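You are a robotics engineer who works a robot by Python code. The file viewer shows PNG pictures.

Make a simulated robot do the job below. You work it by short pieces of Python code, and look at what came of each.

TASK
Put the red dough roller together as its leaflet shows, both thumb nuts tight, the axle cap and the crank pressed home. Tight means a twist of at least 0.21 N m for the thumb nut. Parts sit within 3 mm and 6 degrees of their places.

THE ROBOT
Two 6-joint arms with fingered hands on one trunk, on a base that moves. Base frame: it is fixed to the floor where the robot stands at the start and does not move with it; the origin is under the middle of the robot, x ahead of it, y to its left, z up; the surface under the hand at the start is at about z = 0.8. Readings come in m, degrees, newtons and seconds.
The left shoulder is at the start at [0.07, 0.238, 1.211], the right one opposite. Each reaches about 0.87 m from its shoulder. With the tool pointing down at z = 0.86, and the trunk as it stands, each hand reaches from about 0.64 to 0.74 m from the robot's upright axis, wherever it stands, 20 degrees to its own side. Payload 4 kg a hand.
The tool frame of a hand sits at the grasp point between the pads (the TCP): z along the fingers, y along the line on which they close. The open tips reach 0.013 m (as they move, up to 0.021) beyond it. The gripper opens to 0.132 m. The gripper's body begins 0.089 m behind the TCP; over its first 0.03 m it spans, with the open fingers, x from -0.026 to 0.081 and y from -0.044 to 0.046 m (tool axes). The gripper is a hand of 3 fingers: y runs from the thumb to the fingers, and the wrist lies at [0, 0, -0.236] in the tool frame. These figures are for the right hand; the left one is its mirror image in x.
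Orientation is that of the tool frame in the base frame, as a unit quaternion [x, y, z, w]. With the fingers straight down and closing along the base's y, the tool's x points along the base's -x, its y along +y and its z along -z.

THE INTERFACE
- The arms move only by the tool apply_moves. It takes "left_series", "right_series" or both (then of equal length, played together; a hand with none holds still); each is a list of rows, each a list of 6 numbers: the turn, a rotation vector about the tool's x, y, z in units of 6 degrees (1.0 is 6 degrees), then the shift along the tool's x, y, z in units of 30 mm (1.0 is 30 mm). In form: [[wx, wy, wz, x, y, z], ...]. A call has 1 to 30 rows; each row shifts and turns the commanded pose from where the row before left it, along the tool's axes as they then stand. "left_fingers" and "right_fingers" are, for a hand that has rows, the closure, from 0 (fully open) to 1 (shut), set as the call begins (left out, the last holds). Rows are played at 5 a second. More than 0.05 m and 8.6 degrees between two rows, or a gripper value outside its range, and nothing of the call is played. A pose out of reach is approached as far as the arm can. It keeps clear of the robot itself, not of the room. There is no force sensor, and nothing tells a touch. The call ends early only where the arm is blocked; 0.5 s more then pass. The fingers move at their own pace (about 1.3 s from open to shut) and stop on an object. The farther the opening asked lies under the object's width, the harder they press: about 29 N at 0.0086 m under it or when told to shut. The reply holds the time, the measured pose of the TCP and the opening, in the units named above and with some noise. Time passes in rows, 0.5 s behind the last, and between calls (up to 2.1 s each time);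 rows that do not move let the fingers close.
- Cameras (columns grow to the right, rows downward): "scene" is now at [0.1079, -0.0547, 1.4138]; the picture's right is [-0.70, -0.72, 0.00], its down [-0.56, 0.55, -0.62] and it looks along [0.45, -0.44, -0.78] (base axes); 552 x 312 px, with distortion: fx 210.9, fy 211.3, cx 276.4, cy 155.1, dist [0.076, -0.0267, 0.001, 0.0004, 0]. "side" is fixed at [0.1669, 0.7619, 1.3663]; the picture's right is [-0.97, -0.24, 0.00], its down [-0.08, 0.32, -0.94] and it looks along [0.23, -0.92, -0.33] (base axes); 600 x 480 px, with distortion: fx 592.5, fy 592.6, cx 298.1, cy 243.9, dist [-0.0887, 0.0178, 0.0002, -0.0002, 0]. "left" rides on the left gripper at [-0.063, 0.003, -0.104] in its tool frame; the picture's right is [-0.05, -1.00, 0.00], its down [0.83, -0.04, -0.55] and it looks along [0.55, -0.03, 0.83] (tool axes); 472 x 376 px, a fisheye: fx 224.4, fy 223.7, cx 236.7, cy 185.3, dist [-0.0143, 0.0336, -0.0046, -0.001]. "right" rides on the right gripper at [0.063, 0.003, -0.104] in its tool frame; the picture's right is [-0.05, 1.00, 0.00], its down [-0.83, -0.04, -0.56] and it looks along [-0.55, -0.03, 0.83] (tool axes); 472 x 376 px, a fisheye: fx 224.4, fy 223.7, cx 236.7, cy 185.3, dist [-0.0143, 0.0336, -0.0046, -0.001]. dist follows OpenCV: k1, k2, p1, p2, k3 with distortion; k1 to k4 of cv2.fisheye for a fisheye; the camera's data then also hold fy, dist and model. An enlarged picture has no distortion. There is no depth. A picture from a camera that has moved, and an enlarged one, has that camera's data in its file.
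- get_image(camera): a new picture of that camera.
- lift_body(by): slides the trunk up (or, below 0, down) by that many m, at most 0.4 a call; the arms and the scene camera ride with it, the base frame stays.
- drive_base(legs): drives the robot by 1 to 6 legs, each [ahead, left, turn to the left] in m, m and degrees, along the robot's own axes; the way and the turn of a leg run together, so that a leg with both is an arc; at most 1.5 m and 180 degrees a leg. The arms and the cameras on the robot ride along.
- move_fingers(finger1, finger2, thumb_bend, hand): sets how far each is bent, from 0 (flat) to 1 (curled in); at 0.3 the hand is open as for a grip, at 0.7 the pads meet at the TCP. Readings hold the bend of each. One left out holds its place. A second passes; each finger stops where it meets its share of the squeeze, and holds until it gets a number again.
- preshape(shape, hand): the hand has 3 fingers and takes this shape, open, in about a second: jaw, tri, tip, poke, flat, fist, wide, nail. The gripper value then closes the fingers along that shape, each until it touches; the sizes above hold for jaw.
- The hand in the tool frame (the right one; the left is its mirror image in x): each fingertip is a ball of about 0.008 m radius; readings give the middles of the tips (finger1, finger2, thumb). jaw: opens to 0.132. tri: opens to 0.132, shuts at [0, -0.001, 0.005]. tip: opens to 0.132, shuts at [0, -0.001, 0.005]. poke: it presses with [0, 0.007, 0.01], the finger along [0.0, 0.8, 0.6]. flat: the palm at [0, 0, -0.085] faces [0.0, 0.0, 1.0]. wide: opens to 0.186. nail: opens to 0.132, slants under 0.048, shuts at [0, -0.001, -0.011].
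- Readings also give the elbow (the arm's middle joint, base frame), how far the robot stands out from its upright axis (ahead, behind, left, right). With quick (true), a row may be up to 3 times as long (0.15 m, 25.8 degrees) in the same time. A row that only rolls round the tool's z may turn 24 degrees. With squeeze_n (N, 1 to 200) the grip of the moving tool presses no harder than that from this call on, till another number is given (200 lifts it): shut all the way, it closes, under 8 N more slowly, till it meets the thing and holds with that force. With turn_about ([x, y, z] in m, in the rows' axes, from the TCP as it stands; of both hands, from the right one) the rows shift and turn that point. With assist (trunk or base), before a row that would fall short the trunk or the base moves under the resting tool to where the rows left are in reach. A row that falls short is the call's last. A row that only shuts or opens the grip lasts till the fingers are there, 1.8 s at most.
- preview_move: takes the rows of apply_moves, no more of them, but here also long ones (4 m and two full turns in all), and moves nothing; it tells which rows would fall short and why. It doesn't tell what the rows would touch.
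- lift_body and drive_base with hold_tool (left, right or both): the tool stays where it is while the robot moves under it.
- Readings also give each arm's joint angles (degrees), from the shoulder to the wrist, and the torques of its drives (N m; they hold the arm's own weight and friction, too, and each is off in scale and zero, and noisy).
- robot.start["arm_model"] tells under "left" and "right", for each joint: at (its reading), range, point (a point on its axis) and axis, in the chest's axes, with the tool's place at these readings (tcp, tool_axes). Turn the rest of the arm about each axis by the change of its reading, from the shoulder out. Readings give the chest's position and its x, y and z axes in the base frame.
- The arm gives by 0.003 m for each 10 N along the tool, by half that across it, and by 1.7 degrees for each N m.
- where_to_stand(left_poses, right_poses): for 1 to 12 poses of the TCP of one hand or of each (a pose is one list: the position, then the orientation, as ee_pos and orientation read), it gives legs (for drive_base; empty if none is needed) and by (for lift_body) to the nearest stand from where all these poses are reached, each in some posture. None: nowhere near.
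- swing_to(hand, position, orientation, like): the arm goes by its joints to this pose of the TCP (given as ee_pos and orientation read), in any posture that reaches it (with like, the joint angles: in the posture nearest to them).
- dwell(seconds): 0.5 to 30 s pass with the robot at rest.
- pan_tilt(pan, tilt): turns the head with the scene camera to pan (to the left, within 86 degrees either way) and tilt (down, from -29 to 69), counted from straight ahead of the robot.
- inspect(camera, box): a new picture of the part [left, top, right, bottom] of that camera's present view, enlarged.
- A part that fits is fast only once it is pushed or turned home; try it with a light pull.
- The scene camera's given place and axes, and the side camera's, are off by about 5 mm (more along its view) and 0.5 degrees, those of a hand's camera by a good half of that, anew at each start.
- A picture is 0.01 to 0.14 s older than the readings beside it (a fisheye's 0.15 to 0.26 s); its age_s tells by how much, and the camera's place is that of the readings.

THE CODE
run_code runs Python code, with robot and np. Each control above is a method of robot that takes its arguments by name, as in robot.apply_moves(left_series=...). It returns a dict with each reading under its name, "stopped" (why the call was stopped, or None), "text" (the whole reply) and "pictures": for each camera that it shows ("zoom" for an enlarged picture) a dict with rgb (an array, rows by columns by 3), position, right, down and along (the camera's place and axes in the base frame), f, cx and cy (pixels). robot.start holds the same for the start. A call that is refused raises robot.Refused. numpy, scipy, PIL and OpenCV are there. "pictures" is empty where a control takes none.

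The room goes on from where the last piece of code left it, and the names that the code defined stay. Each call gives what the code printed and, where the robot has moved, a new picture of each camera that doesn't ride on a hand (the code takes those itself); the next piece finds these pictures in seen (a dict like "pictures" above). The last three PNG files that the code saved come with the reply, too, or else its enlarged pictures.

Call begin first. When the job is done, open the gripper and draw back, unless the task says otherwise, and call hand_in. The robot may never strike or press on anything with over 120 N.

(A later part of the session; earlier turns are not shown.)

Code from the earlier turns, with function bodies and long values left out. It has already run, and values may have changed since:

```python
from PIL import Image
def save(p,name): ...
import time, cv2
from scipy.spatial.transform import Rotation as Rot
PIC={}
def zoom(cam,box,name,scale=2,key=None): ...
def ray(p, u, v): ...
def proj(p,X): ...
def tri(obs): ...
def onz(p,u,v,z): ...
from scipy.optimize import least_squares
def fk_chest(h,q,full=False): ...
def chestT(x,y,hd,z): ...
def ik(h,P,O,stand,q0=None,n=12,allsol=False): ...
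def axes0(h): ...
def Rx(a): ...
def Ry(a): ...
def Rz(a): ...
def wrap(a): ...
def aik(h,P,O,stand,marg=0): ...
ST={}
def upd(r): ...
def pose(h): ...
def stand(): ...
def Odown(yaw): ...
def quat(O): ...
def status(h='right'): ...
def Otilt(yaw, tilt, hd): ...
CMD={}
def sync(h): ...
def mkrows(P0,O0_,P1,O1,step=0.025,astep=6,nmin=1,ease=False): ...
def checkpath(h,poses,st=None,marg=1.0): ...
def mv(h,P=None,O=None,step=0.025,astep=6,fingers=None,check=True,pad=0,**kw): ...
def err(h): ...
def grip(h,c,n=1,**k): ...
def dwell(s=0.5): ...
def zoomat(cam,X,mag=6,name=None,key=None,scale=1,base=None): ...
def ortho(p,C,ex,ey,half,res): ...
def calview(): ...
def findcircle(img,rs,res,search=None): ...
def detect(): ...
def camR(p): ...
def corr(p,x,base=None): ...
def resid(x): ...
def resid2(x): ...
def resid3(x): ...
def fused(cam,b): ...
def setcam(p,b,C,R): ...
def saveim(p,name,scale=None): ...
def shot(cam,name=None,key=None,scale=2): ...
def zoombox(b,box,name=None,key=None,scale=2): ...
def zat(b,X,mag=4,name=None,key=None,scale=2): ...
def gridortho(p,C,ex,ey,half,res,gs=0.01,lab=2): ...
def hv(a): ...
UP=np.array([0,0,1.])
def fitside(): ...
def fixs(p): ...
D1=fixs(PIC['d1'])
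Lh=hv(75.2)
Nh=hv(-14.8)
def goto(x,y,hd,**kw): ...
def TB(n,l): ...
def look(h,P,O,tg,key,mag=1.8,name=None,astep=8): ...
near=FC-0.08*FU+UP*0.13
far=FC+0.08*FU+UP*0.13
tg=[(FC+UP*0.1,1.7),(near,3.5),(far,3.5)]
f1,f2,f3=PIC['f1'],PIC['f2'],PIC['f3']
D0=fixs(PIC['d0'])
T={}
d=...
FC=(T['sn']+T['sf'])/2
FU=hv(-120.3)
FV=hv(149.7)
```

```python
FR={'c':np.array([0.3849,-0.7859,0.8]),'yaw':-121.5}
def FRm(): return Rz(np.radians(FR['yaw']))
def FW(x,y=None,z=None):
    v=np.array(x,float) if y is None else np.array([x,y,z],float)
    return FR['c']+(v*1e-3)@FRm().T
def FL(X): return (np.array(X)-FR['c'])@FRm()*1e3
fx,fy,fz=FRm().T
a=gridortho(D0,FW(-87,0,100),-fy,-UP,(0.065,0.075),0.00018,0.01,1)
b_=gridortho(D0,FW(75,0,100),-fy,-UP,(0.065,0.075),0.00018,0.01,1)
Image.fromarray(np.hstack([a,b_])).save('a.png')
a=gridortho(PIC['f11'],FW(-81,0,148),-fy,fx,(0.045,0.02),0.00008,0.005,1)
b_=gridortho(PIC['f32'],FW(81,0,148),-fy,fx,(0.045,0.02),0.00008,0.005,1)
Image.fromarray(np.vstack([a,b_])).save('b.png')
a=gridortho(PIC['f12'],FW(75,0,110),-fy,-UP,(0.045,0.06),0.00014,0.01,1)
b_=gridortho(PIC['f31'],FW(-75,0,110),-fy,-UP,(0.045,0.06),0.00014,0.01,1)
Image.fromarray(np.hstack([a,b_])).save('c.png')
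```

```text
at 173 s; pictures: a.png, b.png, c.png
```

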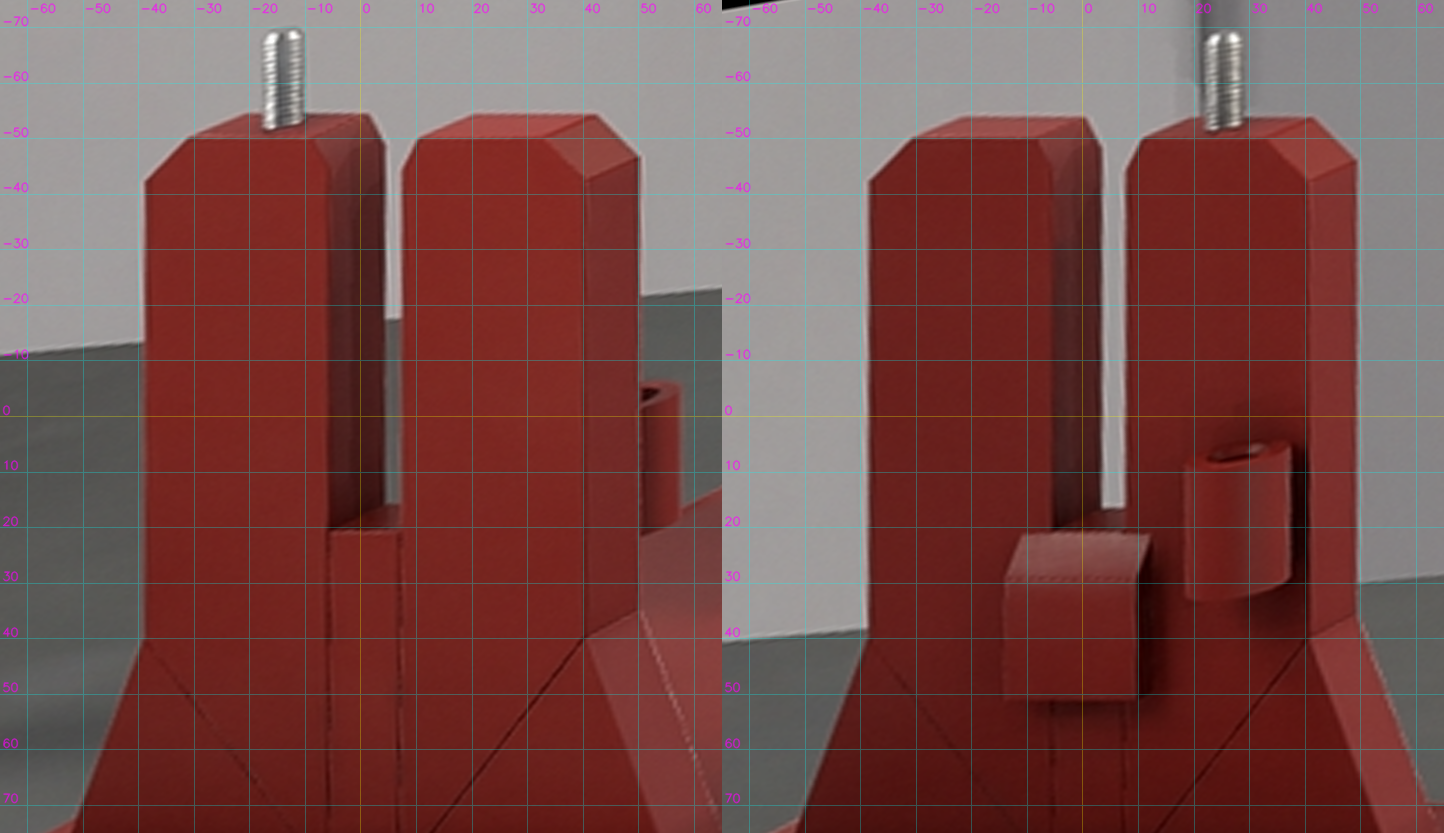

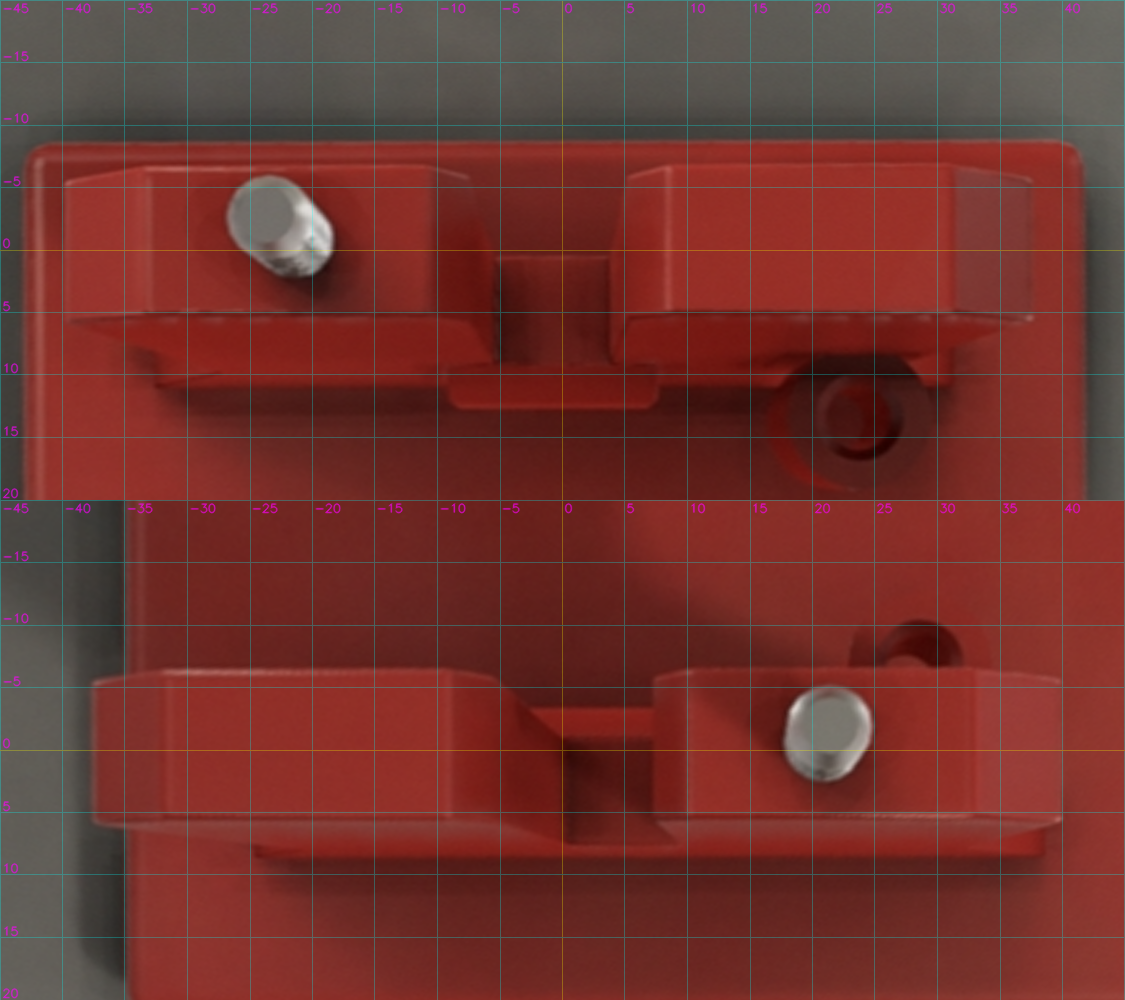

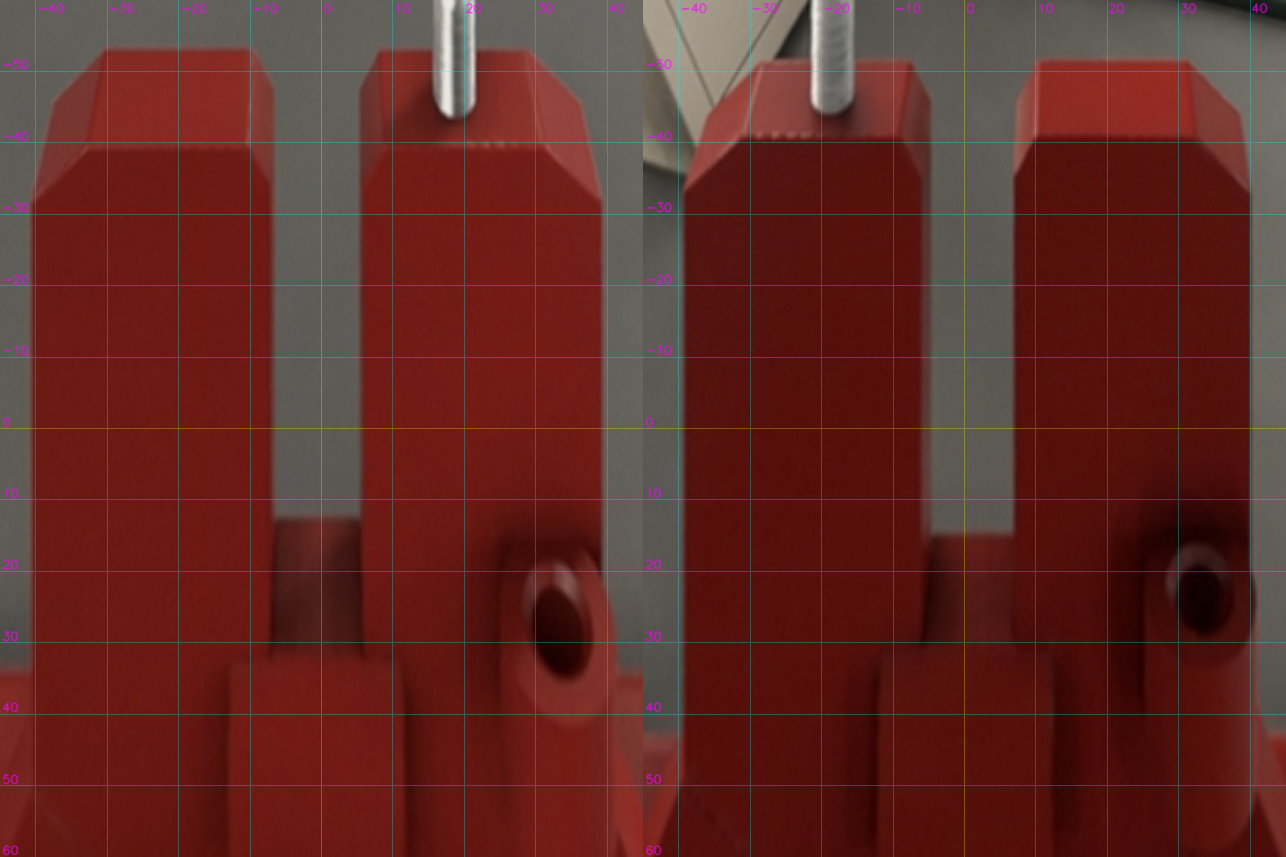

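```python
from scipy.spatial import ConvexHull
from scipy.ndimage import map_coordinates
def poly(V,edges=True):
    V=np.array(V,float); h=ConvexHull(V); E={}
    for s,eq in zip(h.simplices,h.equations):
        for a,b in((0,1),(1,2),(0,2)): E.setdefault(tuple(sorted((s[a],s[b]))),[]).append(eq[:3])
    ed=[(V[a],V[b]) for (a,b),n in E.items() if n[0]@n[1]<0.995]
    return dict(t='poly',eq=np.unique(h.equations.round(6),axis=0),ed=ed if edges else [])
def box(x0,x1,y0,y1,z0,z1,edges=True): return poly([[x,y,z] for x in(x0,x1) for y in(y0,y1) for z in(z0,z1)],edges)
def prismX(x0,x1,yz,edges=True): return poly([[x,y,z] for x in(x0,x1) for y,z in yz],edges)
def perp(a):
    e=np.cross(a,[0,0,1.]) if abs(a[2])<0.9 else np.cross(a,[1.,0,0]); e/=np.linalg.norm(e); return e,np.cross(a,e)
def cyl(p0,p1,r,rims=(1,1),sil=True,solid=True):
    p0=np.array(p0,float);p1=np.array(p1,float); a=(p1-p0)/np.linalg.norm(p1-p0); e,f=perp(a)
    th=np.linspace(0,2*np.pi,16,endpoint=False); ring=r*(np.outer(np.cos(th),e)+np.outer(np.sin(th),f))
    return dict(t='cyl',p0=p0,p1=p1,a=a,r=r,rims=rims,sil=sil,eq=poly(np.vstack([p0+ring,p1+ring]))['eq'] if solid else None)
def circ(c,n,r):
    n=np.array(n,float); return cyl(np.array(c,float),np.array(c,float)-n*0.01,r,(1,0),False,False)
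def samples(model,C,ds=2.0):
    P=[];Tn=[]
    def seg(a,b):
        L=np.linalg.norm(b-a); n=max(1,int(L/ds)); t=(np.arange(n)+0.5)/n
        P.append(a+np.outer(t,b-a)); Tn.append(np.tile((b-a)/L,(n,1)))
    for m in model:
        if m['t']=='poly':
            for a,b in m['ed']: seg(a,b)
        else:
            a=m['a']; r=m['r']; e,f=perp(a)
            if m['sil']:
                w=C-m['p0']; w=w-a*(w@a); D=np.linalg.norm(w)
                if D>r:
                    w/=D; s=np.cross(a,w); c=r/D
                    for sg in(1,-1):
                        o=r*(c*w+sg*np.sqrt(1-c*c)*s); seg(m['p0']+o,m['p1']+o)
            n=max(16,int(2*np.pi*r/ds)); th=np.arange(n)*2*np.pi/n
            for k,p in zip(m['rims'],(m['p0'],m['p1'])):
                if k: P.append(p+r*(np.outer(np.cos(th),e)+np.outer(np.sin(th),f))); Tn.append(-np.outer(np.sin(th),e)+np.outer(np.cos(th),f))
    return np.vstack(P),np.vstack(Tn)
def hidden(model,C,P,shr=0.25):
    h=np.zeros(len(P),bool); D=P-C
    for m in model:
        eq=m['eq']
        if eq is None: continue
        n=eq[:,:3]; d0=n@C+eq[:,3]+shr; dn=D@n.T
        with np.errstate(divide='ignore',invalid='ignore'): t=-d0/dn
        lo=np.where(dn<0,t,-np.inf).max(1); hi=np.where(dn>0,t,np.inf).min(1)
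        h|=(np.maximum(lo,0)<np.minimum(hi,1))
    return h
# an object: (model [mm], c [m], R)
def vis(obj,p,others=(),ds=2.0):
    model,c,R=obj; C=(p['position']-c)@R*1e3
    P,Tn=samples(model,C,ds); h=hidden(model,C,P); W=c+P@R.T*1e-3
    for m2,c2,R2 in others: h|=hidden(m2,(p['position']-c2)@R2*1e3,(W-c2)@R2*1e3)
    ok=~h&((W-p['position'])@p['along']>0.01)
    return P[ok],Tn[ok]
def overlay(p,objs,name=None,scale=None,ds=1.0,cols=((0,255,0),(255,255,0),(0,255,255),(255,0,255)),gain=1.0):
    s=scale or p.get('s',1); q=dict(p,s=s)
    im=np.array(Image.fromarray(p['rgb']).resize((int(p['rgb'].shape[1]*s),int(p['rgb'].shape[0]*s)),Image.LANCZOS))
    if gain!=1: im=(255*(im/255.)**(1/gain)).astype(np.uint8)
    for i,o in enumerate(objs):
        P,_=vis(o,p,[x for j,x in enumerate(objs) if j!=i],ds)
        if len(P)==0: continue
        for u,v in proj(q,o[1]+P@o[2].T*1e-3):
            if 0<=u<im.shape[1] and 0<=v<im.shape[0]: cv2.circle(im,(int(u*16),int(v*16)),14,cols[i%len(cols)],-1,cv2.LINE_AA,4)
    if name: Image.fromarray(im).save(name)
    return im
def isred(c): return (c[...,0]>1.7*c[...,1])&(c[...,0]>1.7*c[...,2])&(c[...,0]>30)
def matches(obj,p,rng,others=(),test=None,ds=1.5,ming=3):
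    model,c,R=obj; q=dict(p,s=1); P,Tn=vis(obj,p,others,ds)
    if len(P)==0: return P,np.zeros((0,2)),np.zeros((0,2)),np.zeros(0)
    W=c+P@R.T*1e-3; uv=proj(q,W); t=proj(q,W+Tn@R.T*1e-4)-uv; tl=np.linalg.norm(t,axis=1); t/=tl[:,None]+1e-12; n=np.stack([-t[:,1],t[:,0]],1)
    pxmm=p['f']/((W-p['position'])@p['along'])*1e-3
    H,Wd=p['rgb'].shape[:2]; rp=np.maximum(rng*pxmm,1.5); K=int(np.ceil(min(rp.max(),40)))+3
    ok=(uv[:,0]>4)&(uv[:,0]<Wd-5)&(uv[:,1]>4)&(uv[:,1]<H-5)&(tl>0.025*pxmm)
    P,uv,n,t,rp,pxmm=P[ok],uv[ok],n[ok],t[ok],rp[ok],pxmm[ok]
    if len(P)==0: return P,uv,n,pxmm
    k=np.arange(-2*K,2*K+1)*0.5; img=p['rgb'].astype(np.float32); pr=0
    for o in(-1.5,0,1.5):
        S_=uv[:,None,:]+k[None,:,None]*n[:,None,:]+o*t[:,None,:]
        pr=pr+cv2.remap(img,S_[...,0].astype(np.float32),S_[...,1].astype(np.float32),cv2.INTER_LINEAR,borderMode=cv2.BORDER_REPLICATE)/3
    g=np.zeros(pr.shape[:2]); g[:,2:-2]=np.linalg.norm(pr[:,4:]-pr[:,:-4],axis=2)/2
    pk=np.zeros_like(g,bool); pk[:,1:-1]=(g[:,1:-1]>=g[:,2:])&(g[:,1:-1]>g[:,:-2])
    sc=np.where(pk&(np.abs(k)[None]<=rp[:,None])&(g>ming),np.sqrt(g)*np.exp(-0.5*(k[None]/(0.8*rp[:,None]))**2),0)
    j=sc.argmax(1); i=np.arange(len(j)); ok=sc[i,j]>0; j=np.clip(j,5,len(k)-6)
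    dj=0.5*(g[i,j-1]-g[i,j+1])/(g[i,j-1]-2*g[i,j]+g[i,j+1]-1e-9)
    if test: ok&=test(pr[i,j-5])|test(pr[i,j+5])
    m=uv+n*(k[j]+0.5*np.clip(dj,-1,1))[:,None]
    return P[ok],m[ok],n[ok],pxmm[ok]
def fit(obj,pics,prior=(3,3,3,2,2,2),rngs=(3,2,1.2,0.7,0.5),others=(),test=None,verbose=True,ds=1.5,ming=3):
    # prior: sigma of shift (mm) and turn (deg) in the object's axes
    model,c0,R0=obj; sg=np.maximum(np.array(prior,float),1e-4); x=np.zeros(6)
    def ap(x): return c0+R0@x[:3]*1e-3,R0@Rot.from_rotvec(np.radians(x[3:])).as_matrix()
    for rng in rngs:
        Ms=[matches((model,*ap(x)),p,rng,others,test,ds,ming) for p in pics]
        def f(y):
            c,R=ap(y*sg); out=[]
            for p,(P,m,n,pm) in zip(pics,Ms):
                if len(P): out.append(((proj(dict(p,s=1),c+P@R.T*1e-3)-m)*n).sum(1)/pm)
            r=np.concatenate(out)/(0.25*rng); f.r=np.concatenate(out)
            return np.r_[np.sign(r)*np.sqrt(np.log1p(r*r))*0.5,y]
        s=least_squares(f,x/sg,diff_step=None); x=s.x*sg
    f(s.x)
    if verbose: print('fit d',x.round(2),'n',[len(m[0]) for m in Ms],'med',np.median(np.abs(f.r)).round(3))
    return (model,*ap(x))
def mkframe(ch=(75,87),w=39.6,top=150,sl=6.5,bot=79.5):
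    M=[]
    for sx in(1,-1):
        x0,x1=sorted((sx*ch[0],sx*ch[1]))
        for sy in(1,-1):
            m=prismX(x0,x1,[(sy*sl,14),(sy*w,14),(sy*w,top-7.7),(sy*(w-7.7),top),(sy*(sl+3),top),(sy*sl,top-6)])
            ed=[]
            for a,b in m['ed']:
                if max(a[2],b[2])<20: continue
                a=a.copy();b=b.copy(); lo=bot+1 if abs(abs(a[1])-sl)<.1 else 62
                a[2]=max(a[2],lo); b[2]=max(b[2],lo); ed.append((a,b))
            m['ed']=ed; M.append(m)
            M.append(prismX(x0,x1,[(sy*w,60),(sy*55,14),(sy*10,14)],False))
        m=box(x0,x1,-sl,sl,14,bot); m['ed']=[(a,b) for a,b in m['ed'] if min(a[2],b[2])>20 and abs(a[0]-b[0])<1]; M.append(m)
        M.append(cyl([sx*81,-sx*20.5,top],[sx*81,-sx*20.5,167],3,(0,0)))
        M.append(cyl([sx*68.5,-32,70],[sx*68.5,-32,94],7.5,(0,0),False))
    M.append(box(-109,109,-75,75,0,14,False))
    return M
FM=mkframe()
def FO(): return (FM,FR['c'],FRm())
for ks in(['f1','f11','f12'],['f2','f21','f22'],['f3','f31','f32']):
    o=fit(FO(),[PIC[k] for k in ks[1:]],test=isred)
    if ks[0]=='f1': overlay(PIC['f12'],[o],'a.png',gain=1.4)
    if ks[0]=='f2': overlay(PIC['f21'],[o],'b.png',gain=1.4)
o=fit(FO(),[D0],test=isred,prior=(3,3,3,.3,.3,1)); overlay(D0,[o],'c.png',ds=2)
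o=fit(FO(),[PIC[k] for k in('f11','f12','f21','f22','f31','f32')],test=isred)
```

```text
fit d [-0.93  0.68 -0.09 -0.04  0.14 -0.06] n [170, 436] med 0.126
fit d [ 0.05 -0.82 -0.39 -0.42 -0.05 -0.25] n [348, 385] med 0.101
fit d [-0.07 -0.29  0.47  0.17 -0.08 -0.15] n [381, 189] med 0.106
fit d [ 0.75 -0.05 -0.2   0.02 -0.   -0.19] n [841] med 0.146
fit d [-0.47  0.58 -0.33  0.26  0.22  0.31] n [94, 408, 324, 328, 359, 133] med 0.218
at 173 s; pictures: a.png, b.png, c.png
```

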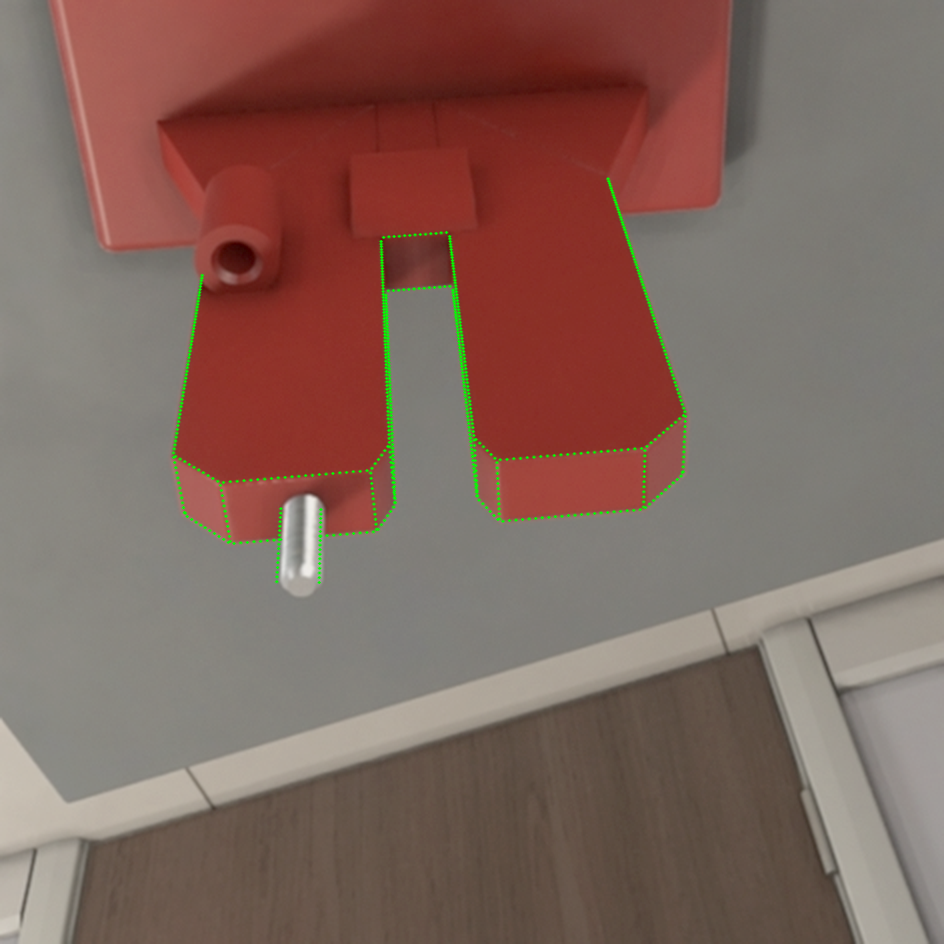

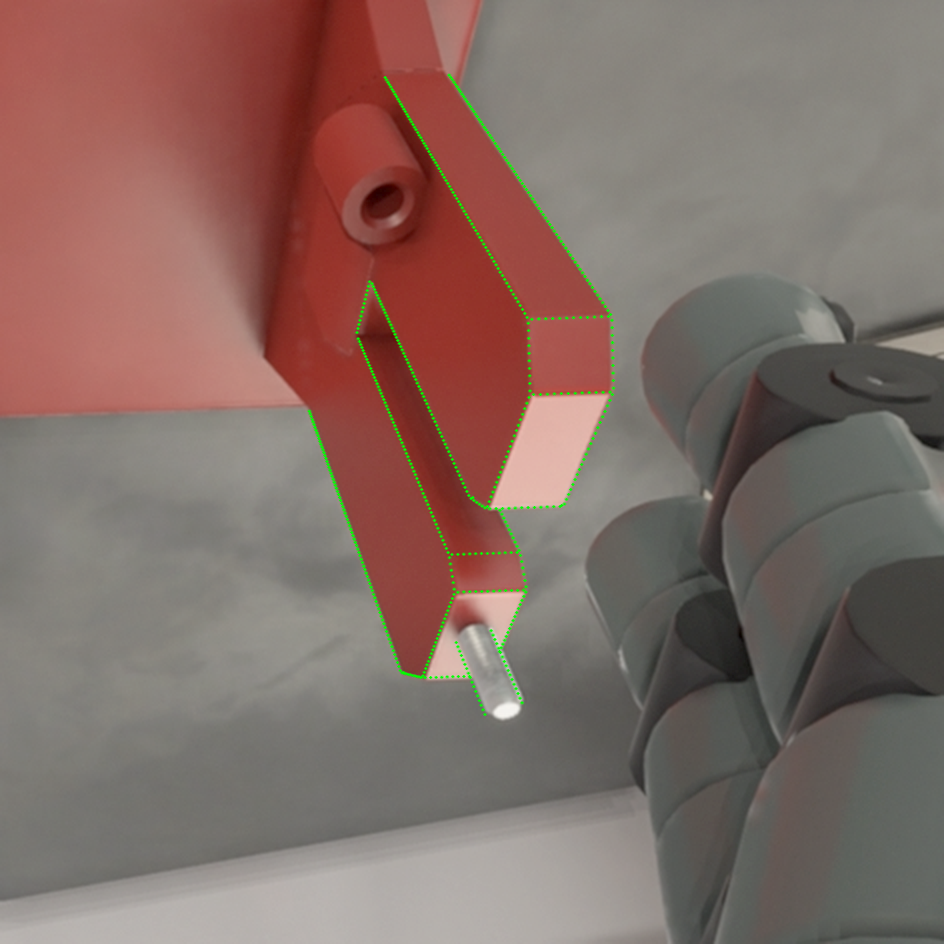

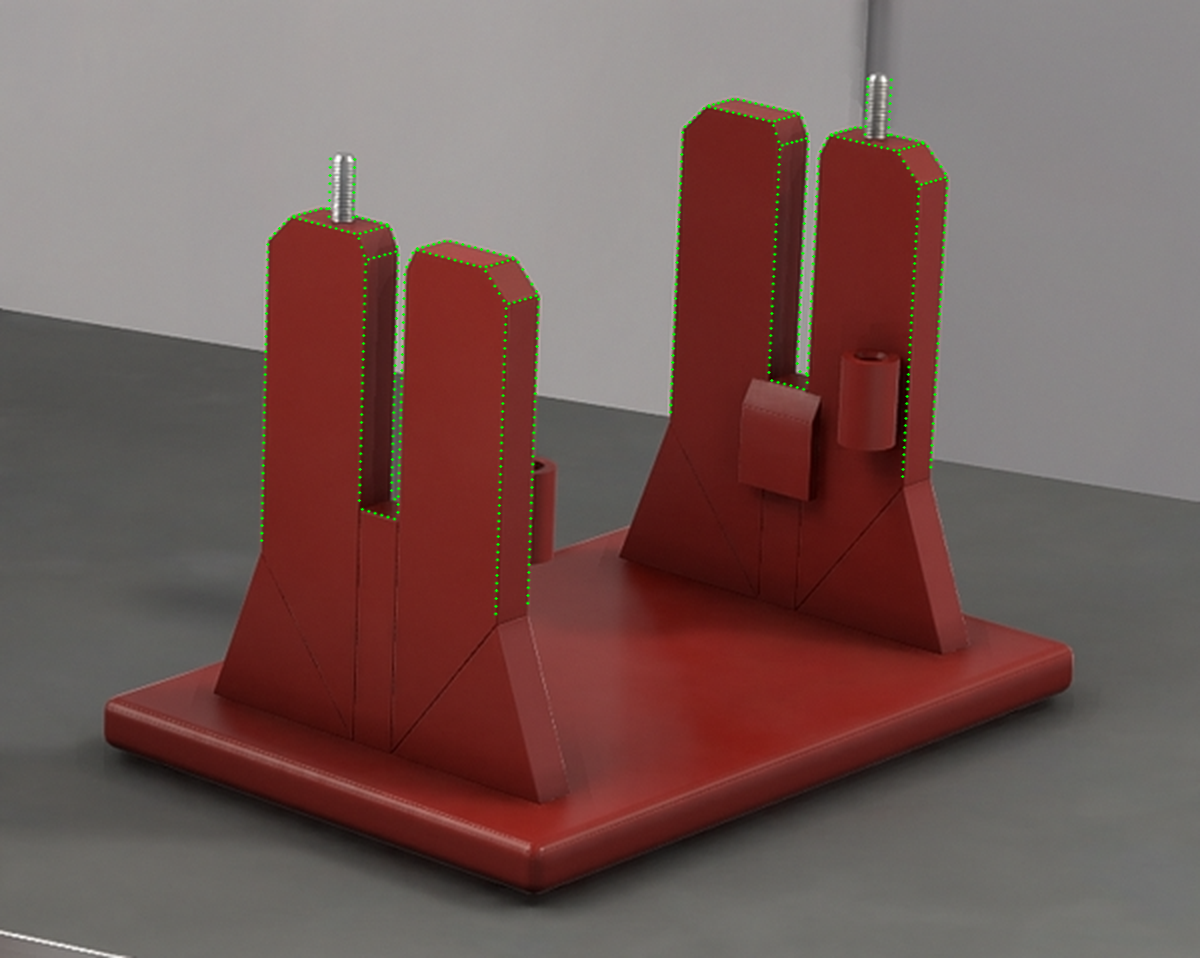

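```python
def regcam(p,o,ref):
    # move the camera so that fitted object o sits at ref pose
    dR=ref[2]@o[2].T; q=dict(p); q['position']=ref[1]+dR@(p['position']-o[1])
    for k in('right','down','along'): q[k]=dR@np.array(p[k])
    return q
sets=[['f11','f12'],['f21','f22'],['f31','f32']]
def score(FMx):
    tot=0;n=0;os=[]
    for ks in sets:
        pics=[PIC[k] for k in ks]
        o=fit((FMx,FR['c'],FRm()),pics,prior=(1,1,1,.15,.15,.3),rngs=(2,1,0.6),test=isred,verbose=False); os.append(o)
        for p in pics:
            P,m,nn,pm=matches(o,p,0.8,test=isred)
            r=((proj(dict(p,s=1),o[1]+P@o[2].T*1e-3)-m)*nn).sum(1)/pm; tot+=np.log1p((r/0.15)**2).sum(); n+=len(r)
    return tot/n,os
base=dict(ch=(75,87),w=39.6,top=150,sl=6.5,bot=79.5)
for ch in [{},dict(ch=(74.7,86.7)),dict(ch=(75.3,87.3)),dict(w=39.4),dict(w=39.8),dict(sl=6.3),dict(sl=6.7),dict(bot=79),dict(bot=80)]:
    print(ch,round(score(mkframe(**{**base,**ch}))[0],3))
sc,os=score(FM); REG={}
for ks,o in zip(sets,os):
    print(FL(o[1]),np.degrees(Rot.from_matrix(FRm().T@o[2]).as_rotvec()))
    for k in ks: REG[k]=regcam(PIC[k],o,FO())
ims=[]
for X,ks in [((-81,20.5,167),['f11','f21','f31']),((81,-20.5,167),['f12','f22','f32']),((-68.5,-32,94),['f11','f21','f31']),((68.5,-32,94),['f12','f22','f32'])]:
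    ims.append(np.vstack([(255*(gridortho(REG[k],FW(*X),fx,-fy,(0.01,0.01),0.00006,0.002,2)/255.)**0.6).astype(np.uint8) for k in ks]))
Image.fromarray(np.hstack(ims)).save('a.png')
```

```text
{} 0.751
{'ch': (74.7, 86.7)} 0.77
{'ch': (75.3, 87.3)} 0.827
{'w': 39.4} 0.881
{'w': 39.8} 0.768
{'sl': 6.3} 0.815
{'sl': 6.7} 0.844
{'bot': 79} 0.751
{'bot': 80} 0.751
[-0.7742  0.65   -0.1305] [-0.0564  0.0668 -0.0438]
[ 0.0614 -0.5876 -0.3754] [-0.2957 -0.0496 -0.231 ]
[-0.0749 -0.3604  0.4746] [ 0.1297 -0.078  -0.1512]
at 173 s; pictures: a.png
```

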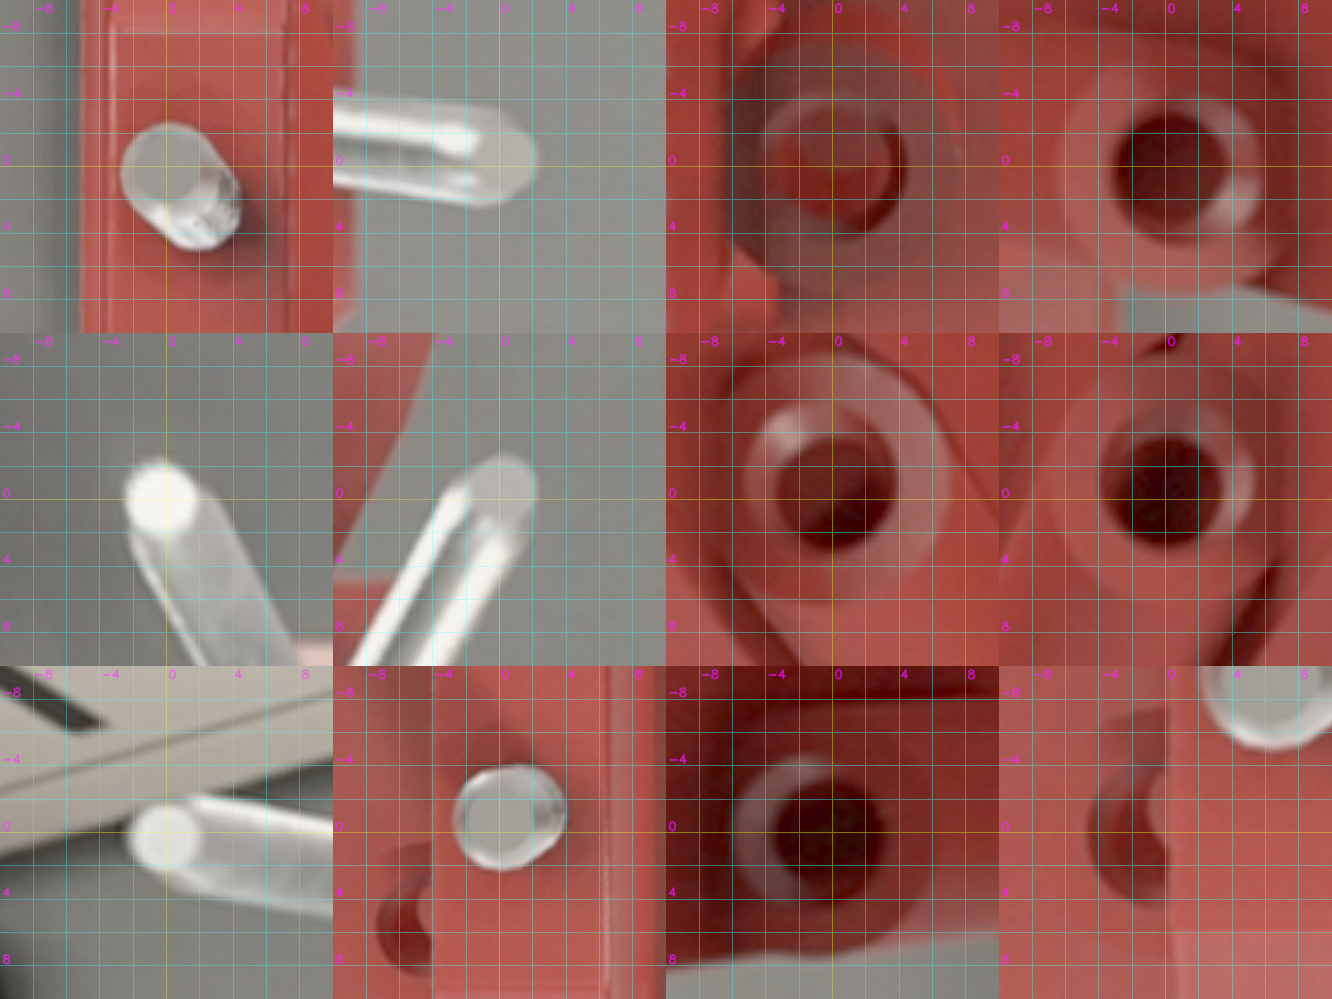

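```python
FR['c']=FW(-0.25,-0.1,0); FR['yaw']=-121.63; fx,fy,fz=FRm().T
for i,m in enumerate(FM):
    if m['t']=='cyl' and abs(m['p0'][0])==81: sx=np.sign(m['p0'][0]); FM[i]=cyl([sx*81,-sx*20,150],[sx*81,-sx*20,166.5],3,(0,0))
def mkroll(xe,hb=69,xs=-88,r=18,ra=6):
    return [cyl([-hb+0.7,0,0],[hb-0.7,0,0],r),cyl([xs+0.7,0,0],[-hb,0,0],ra,(1,0)),cyl([hb,0,0],[xe-0.7,0,0],ra,(0,1))]
RL=Rz(np.radians(-104.8))
c0=np.array([0.575,-0.2,0.828])
OB={}
OB['dark']=(mkroll(139),c0+0.012*Lh-0.011*Nh,RL); OB['silver']=(mkroll(116),c0+0.012*Lh+0.059*Nh,RL)
mv('right',stand_rel:=np.r_[np.array(stand()[:2])+(0.42*Nh-0.28*Lh)[:2],1.02],Otilt(-15,10,-15),astep=8)
goto(*TB(0.06,0.16),-14.8)
status(); print(ST['stands out'])
cd=OB['dark'][1]
tg=[(cd+0.02*Nh-0.02*Lh,2.0),(cd+0.08*Lh,4),(cd-0.1*Lh,4)]
look('right',cd+UP*0.13-0.05*Lh,Otilt(-14.8,5,-15),tg,'r1')
for k in('dark','silver'): OB[k]=fit(OB[k],[PIC['r1'],PIC['m1z'],D1],prior=(3,3,3,0,0.3,1))
overlay(PIC['r1'],[OB['dark'],OB['silver']],'a.png',ds=2,gain=1.3); overlay(D1,[OB['dark'],OB['silver']],'b.png',ds=2,gain=1.3)
print(OB['dark'][1],OB['silver'][1])
```

```text
stand (0.0976, 0.1411, -14.5, 1.45)
right P [ 0.4313 -0.2383  1.019 ] x [ 0.2551  0.9669 -0.0027] y [ 0.9519 -0.2506  0.1765] z [ 0.17   -0.0476 -0.9843] 
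  q [-3.4, 13.6, 0.0, 120.8, 13.7, -106.5, 7.3] w 0.1315 stand (0.0976, 0.1411, -14.5, 1.45)
[0.502, 0.266, 0.516, 0.372]
fit d [ 1.62  0.77 -0.25 -0.   -0.2  -0.41] n [359, 276, 358] med 0.259
fit d [ 1.81  0.71  0.02  0.    0.02 -0.31] n [323, 315, 229] med 0.273
[ 0.5678 -0.1874  0.8277] [ 0.6353 -0.2054  0.828 ]
at 184 s; pictures: scene, side, a.png, b.png
```

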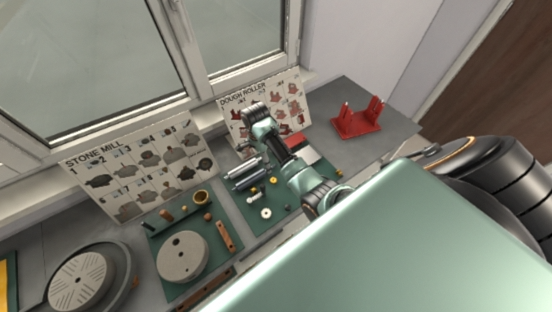

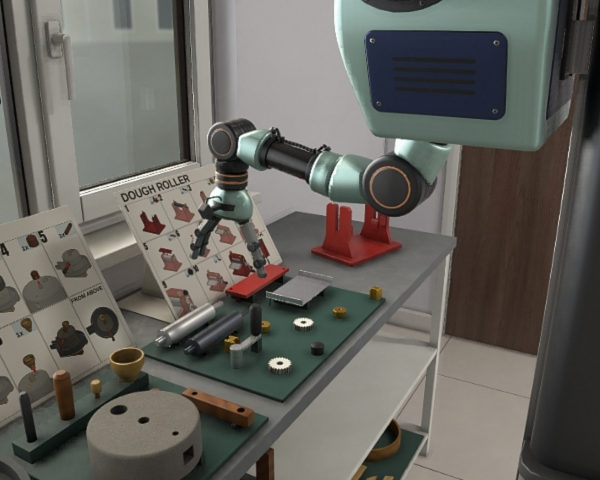

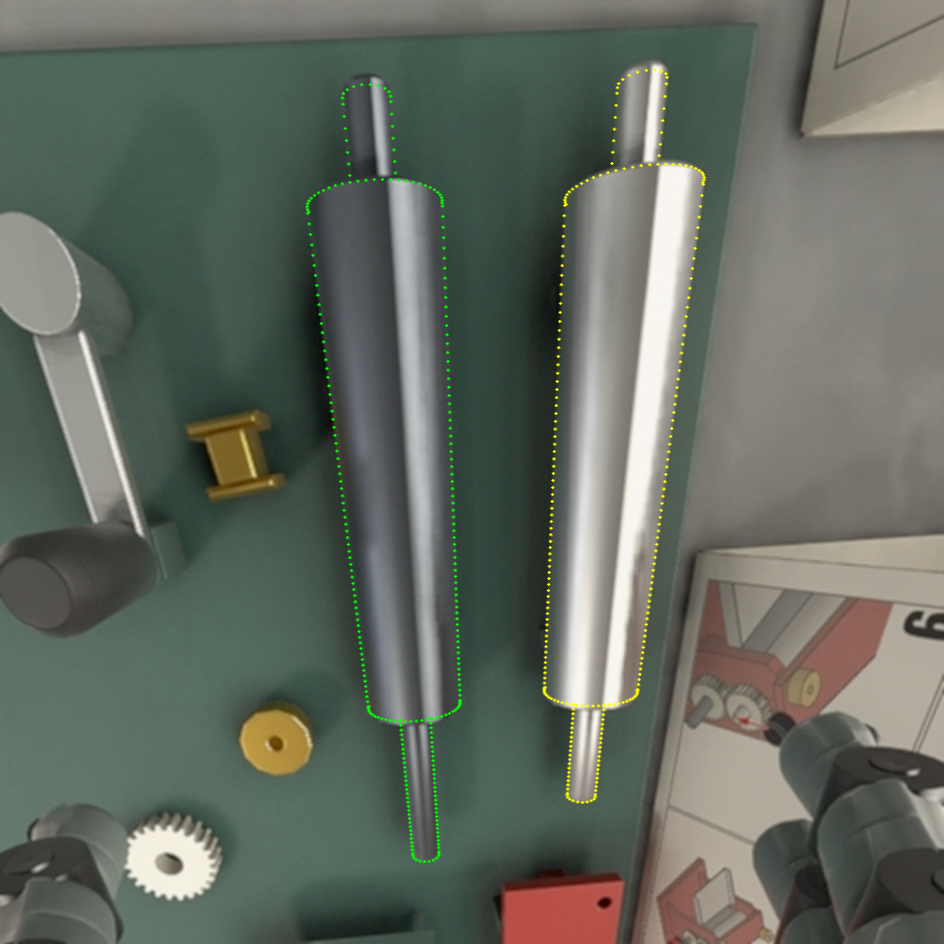

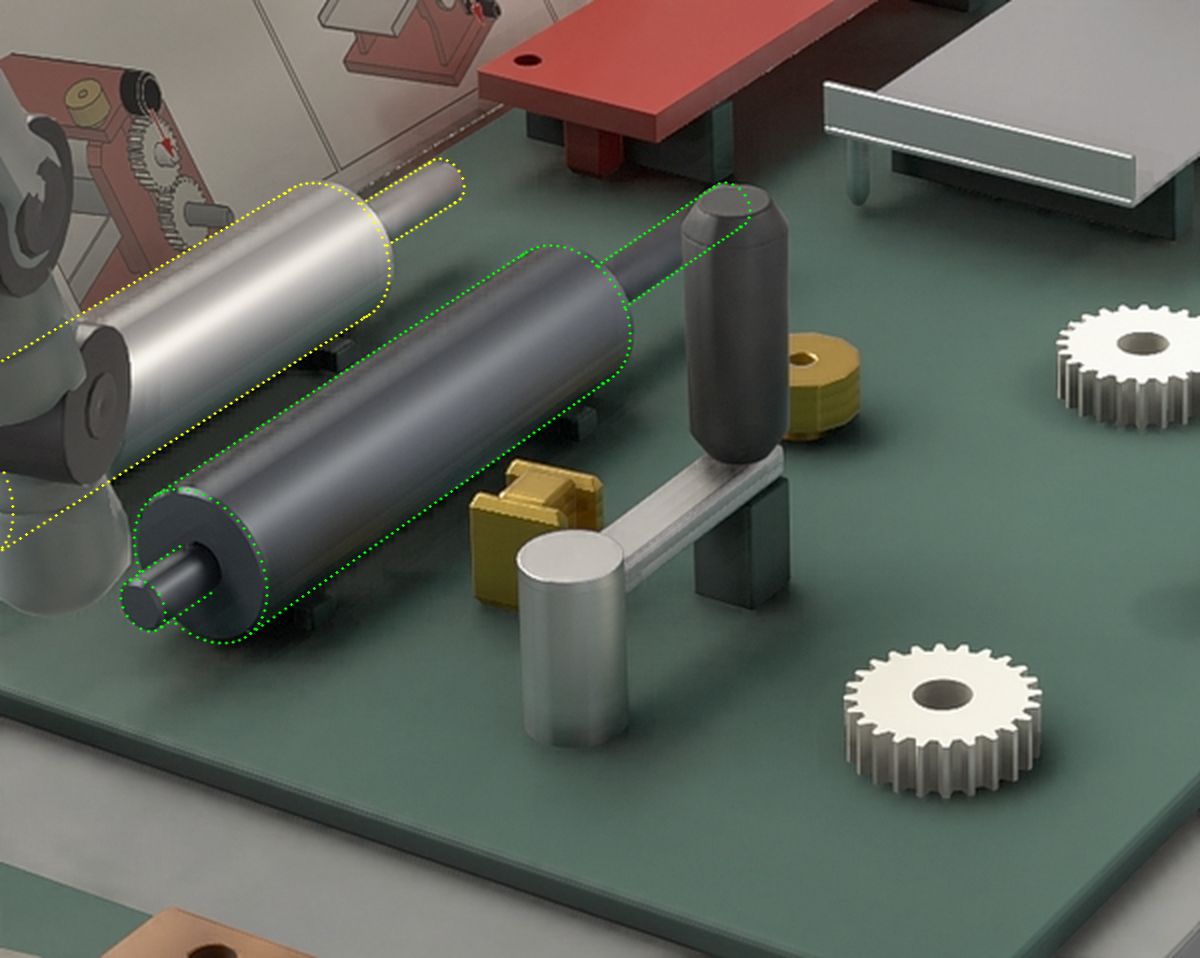

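```python
mv('right',cd+UP*0.14,Odown(-14.8))
def cl(w): return float(np.clip(1-w/0.1317,0,1))
ims=[]
for w in (0.07,0.046,0.028,0.008):
    grip('right',cl(w)); dwell(0.5)
    b=shot('right'); P,O=b['tool']; s=shot('side'); z=zat(s,P-0.04*O[:,2],4.5)
    ims.append(gridortho(z,P-0.04*O[:,2],-O[:,1],O[:,2],(0.09,0.06),0.00028,0.01,2)); print(w,ST['right_gripper_width'],ST['right_fingertips'])
Image.fromarray(np.vstack([np.hstack(ims[:2]),np.hstack(ims[2:])])).save('a.png')
grip('right',cl(0.046))
```

```text
0.07 0.0705 [[0.0117, 0.0428, 0.0057], [-0.0117, 0.0425, 0.0051], [0.0, -0.0457, 0.0044]]
0.046 0.0458 [[0.0116, 0.0309, 0.0048], [-0.0117, 0.0307, 0.0058], [0.0, -0.0322, 0.0041]]
0.028 0.0298 [[0.0126, 0.0219, 0.0047], [-0.0126, 0.0218, 0.0048], [-0.0005, -0.0227, 0.0049]]
0.008 0.0066 [[0.0119, 0.012, 0.0059], [-0.0119, 0.0116, 0.0062], [0.0003, -0.0126, 0.004]]
at 194 s; pictures: scene, side, a.png
```

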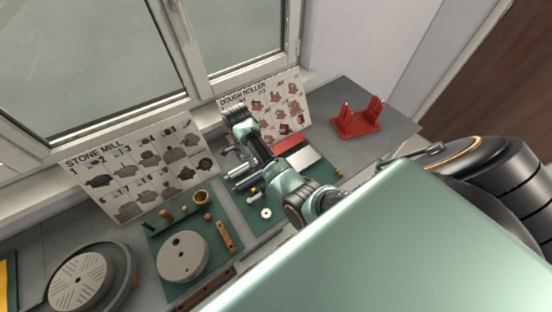

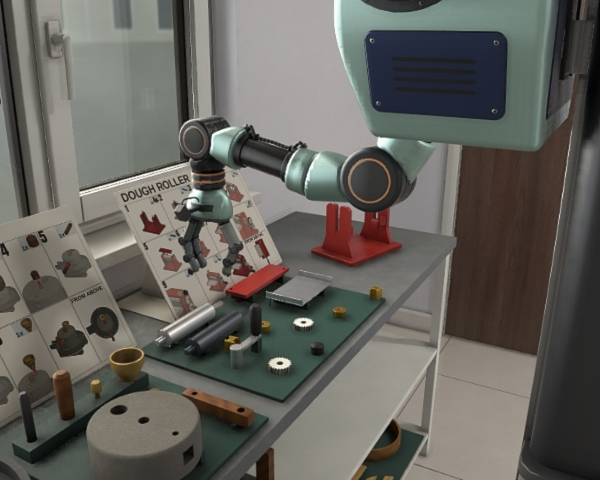

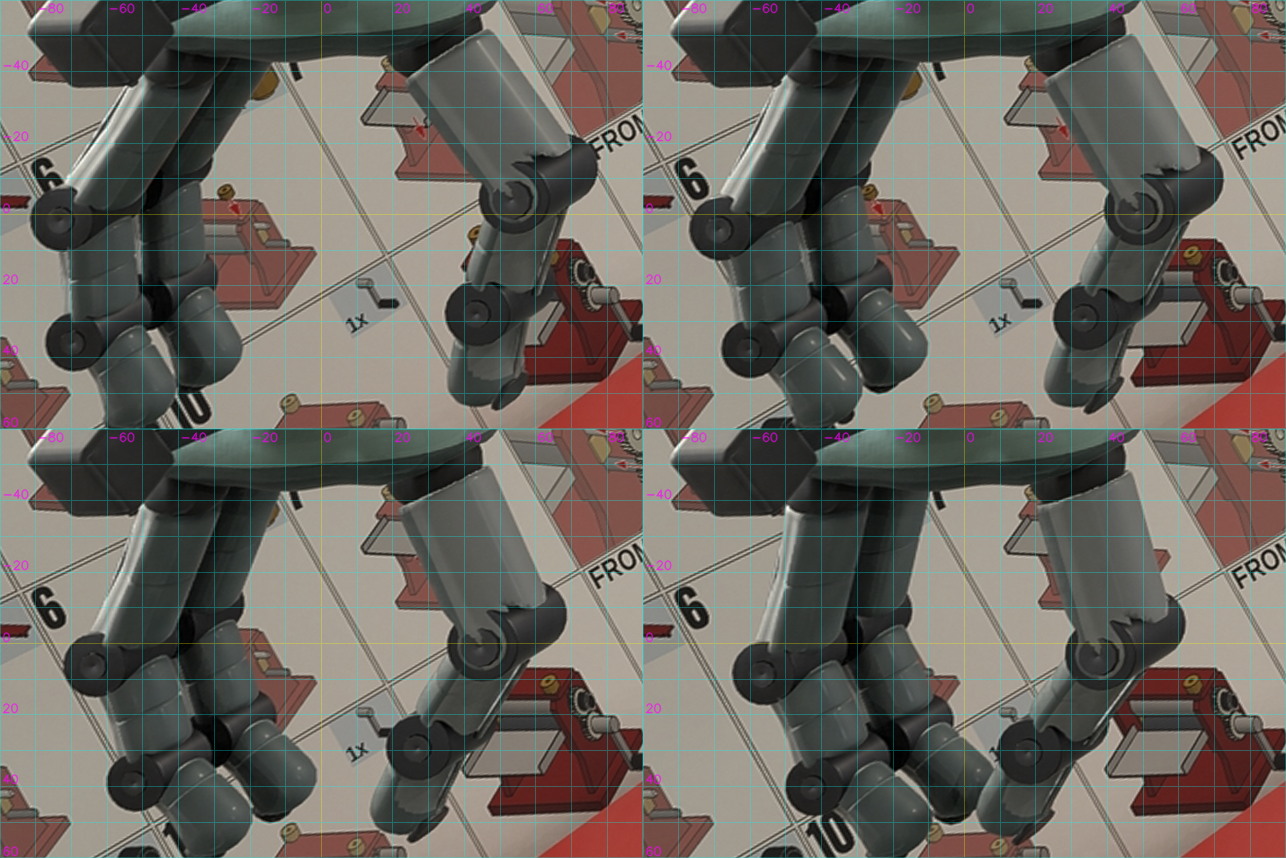

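```python
def settle(h='right',n=1,tol=0.7,gain=1.0):
    # correct my estimate of the commanded pose by the fused reading, in free air
    for i in range(n):
        dwell(0.5); b=shot(h); Pm,Om=b['tool']; P,O=CMD[h]
        e=(Pm-P)*1e3
        if np.linalg.norm(e)<tol: break
        CMD[h]=(P+gain*(Pm-P),Rot.from_rotvec(gain*Rot.from_matrix(Om@O.T).as_rotvec()).as_matrix()@O); mv(h,P,O)
    return e
upd(robot.lift_body(by=-0.04,hold_tool='right')); sync('right')
o=OB['dark']; yawd=np.degrees(np.arctan2(o[2][1,1],o[2][0,1])); print(yawd)
Og=Otilt(yawd,3,yawd); Pg=o[1]+o[2][:,0]*0.006-UP*0.0015-0.005*Og[:,2]
grip('right',cl(0.044))
print(mv('right',Pg+UP*0.05,Og)); print(settle())
print(mv('right',Pg+UP*0.015,Og,step=0.012)); dwell()
b=shot('right'); print((b['tool'][0]-CMD['right'][0])*1e3)
z=zat(b,Pg,2,None); overlay(z,[OB['dark']],'a.png',ds=3,gain=1.3)
zat(shot('side'),Pg+UP*0.02,4,'b.png')
```

```text
-15.208311803515405
(array([ 1.26, -0.92,  0.44]), array([ 0.31, -0.06,  0.1 ]))
[ 1.8187 -0.0442  0.1167]
(array([-1.54, -1.12,  0.54]), array([ 0.31, -0.06,  0.1 ]))
[-0.8633 -0.7536  0.3132]
at 199 s; pictures: scene, side, a.png, b.png
```

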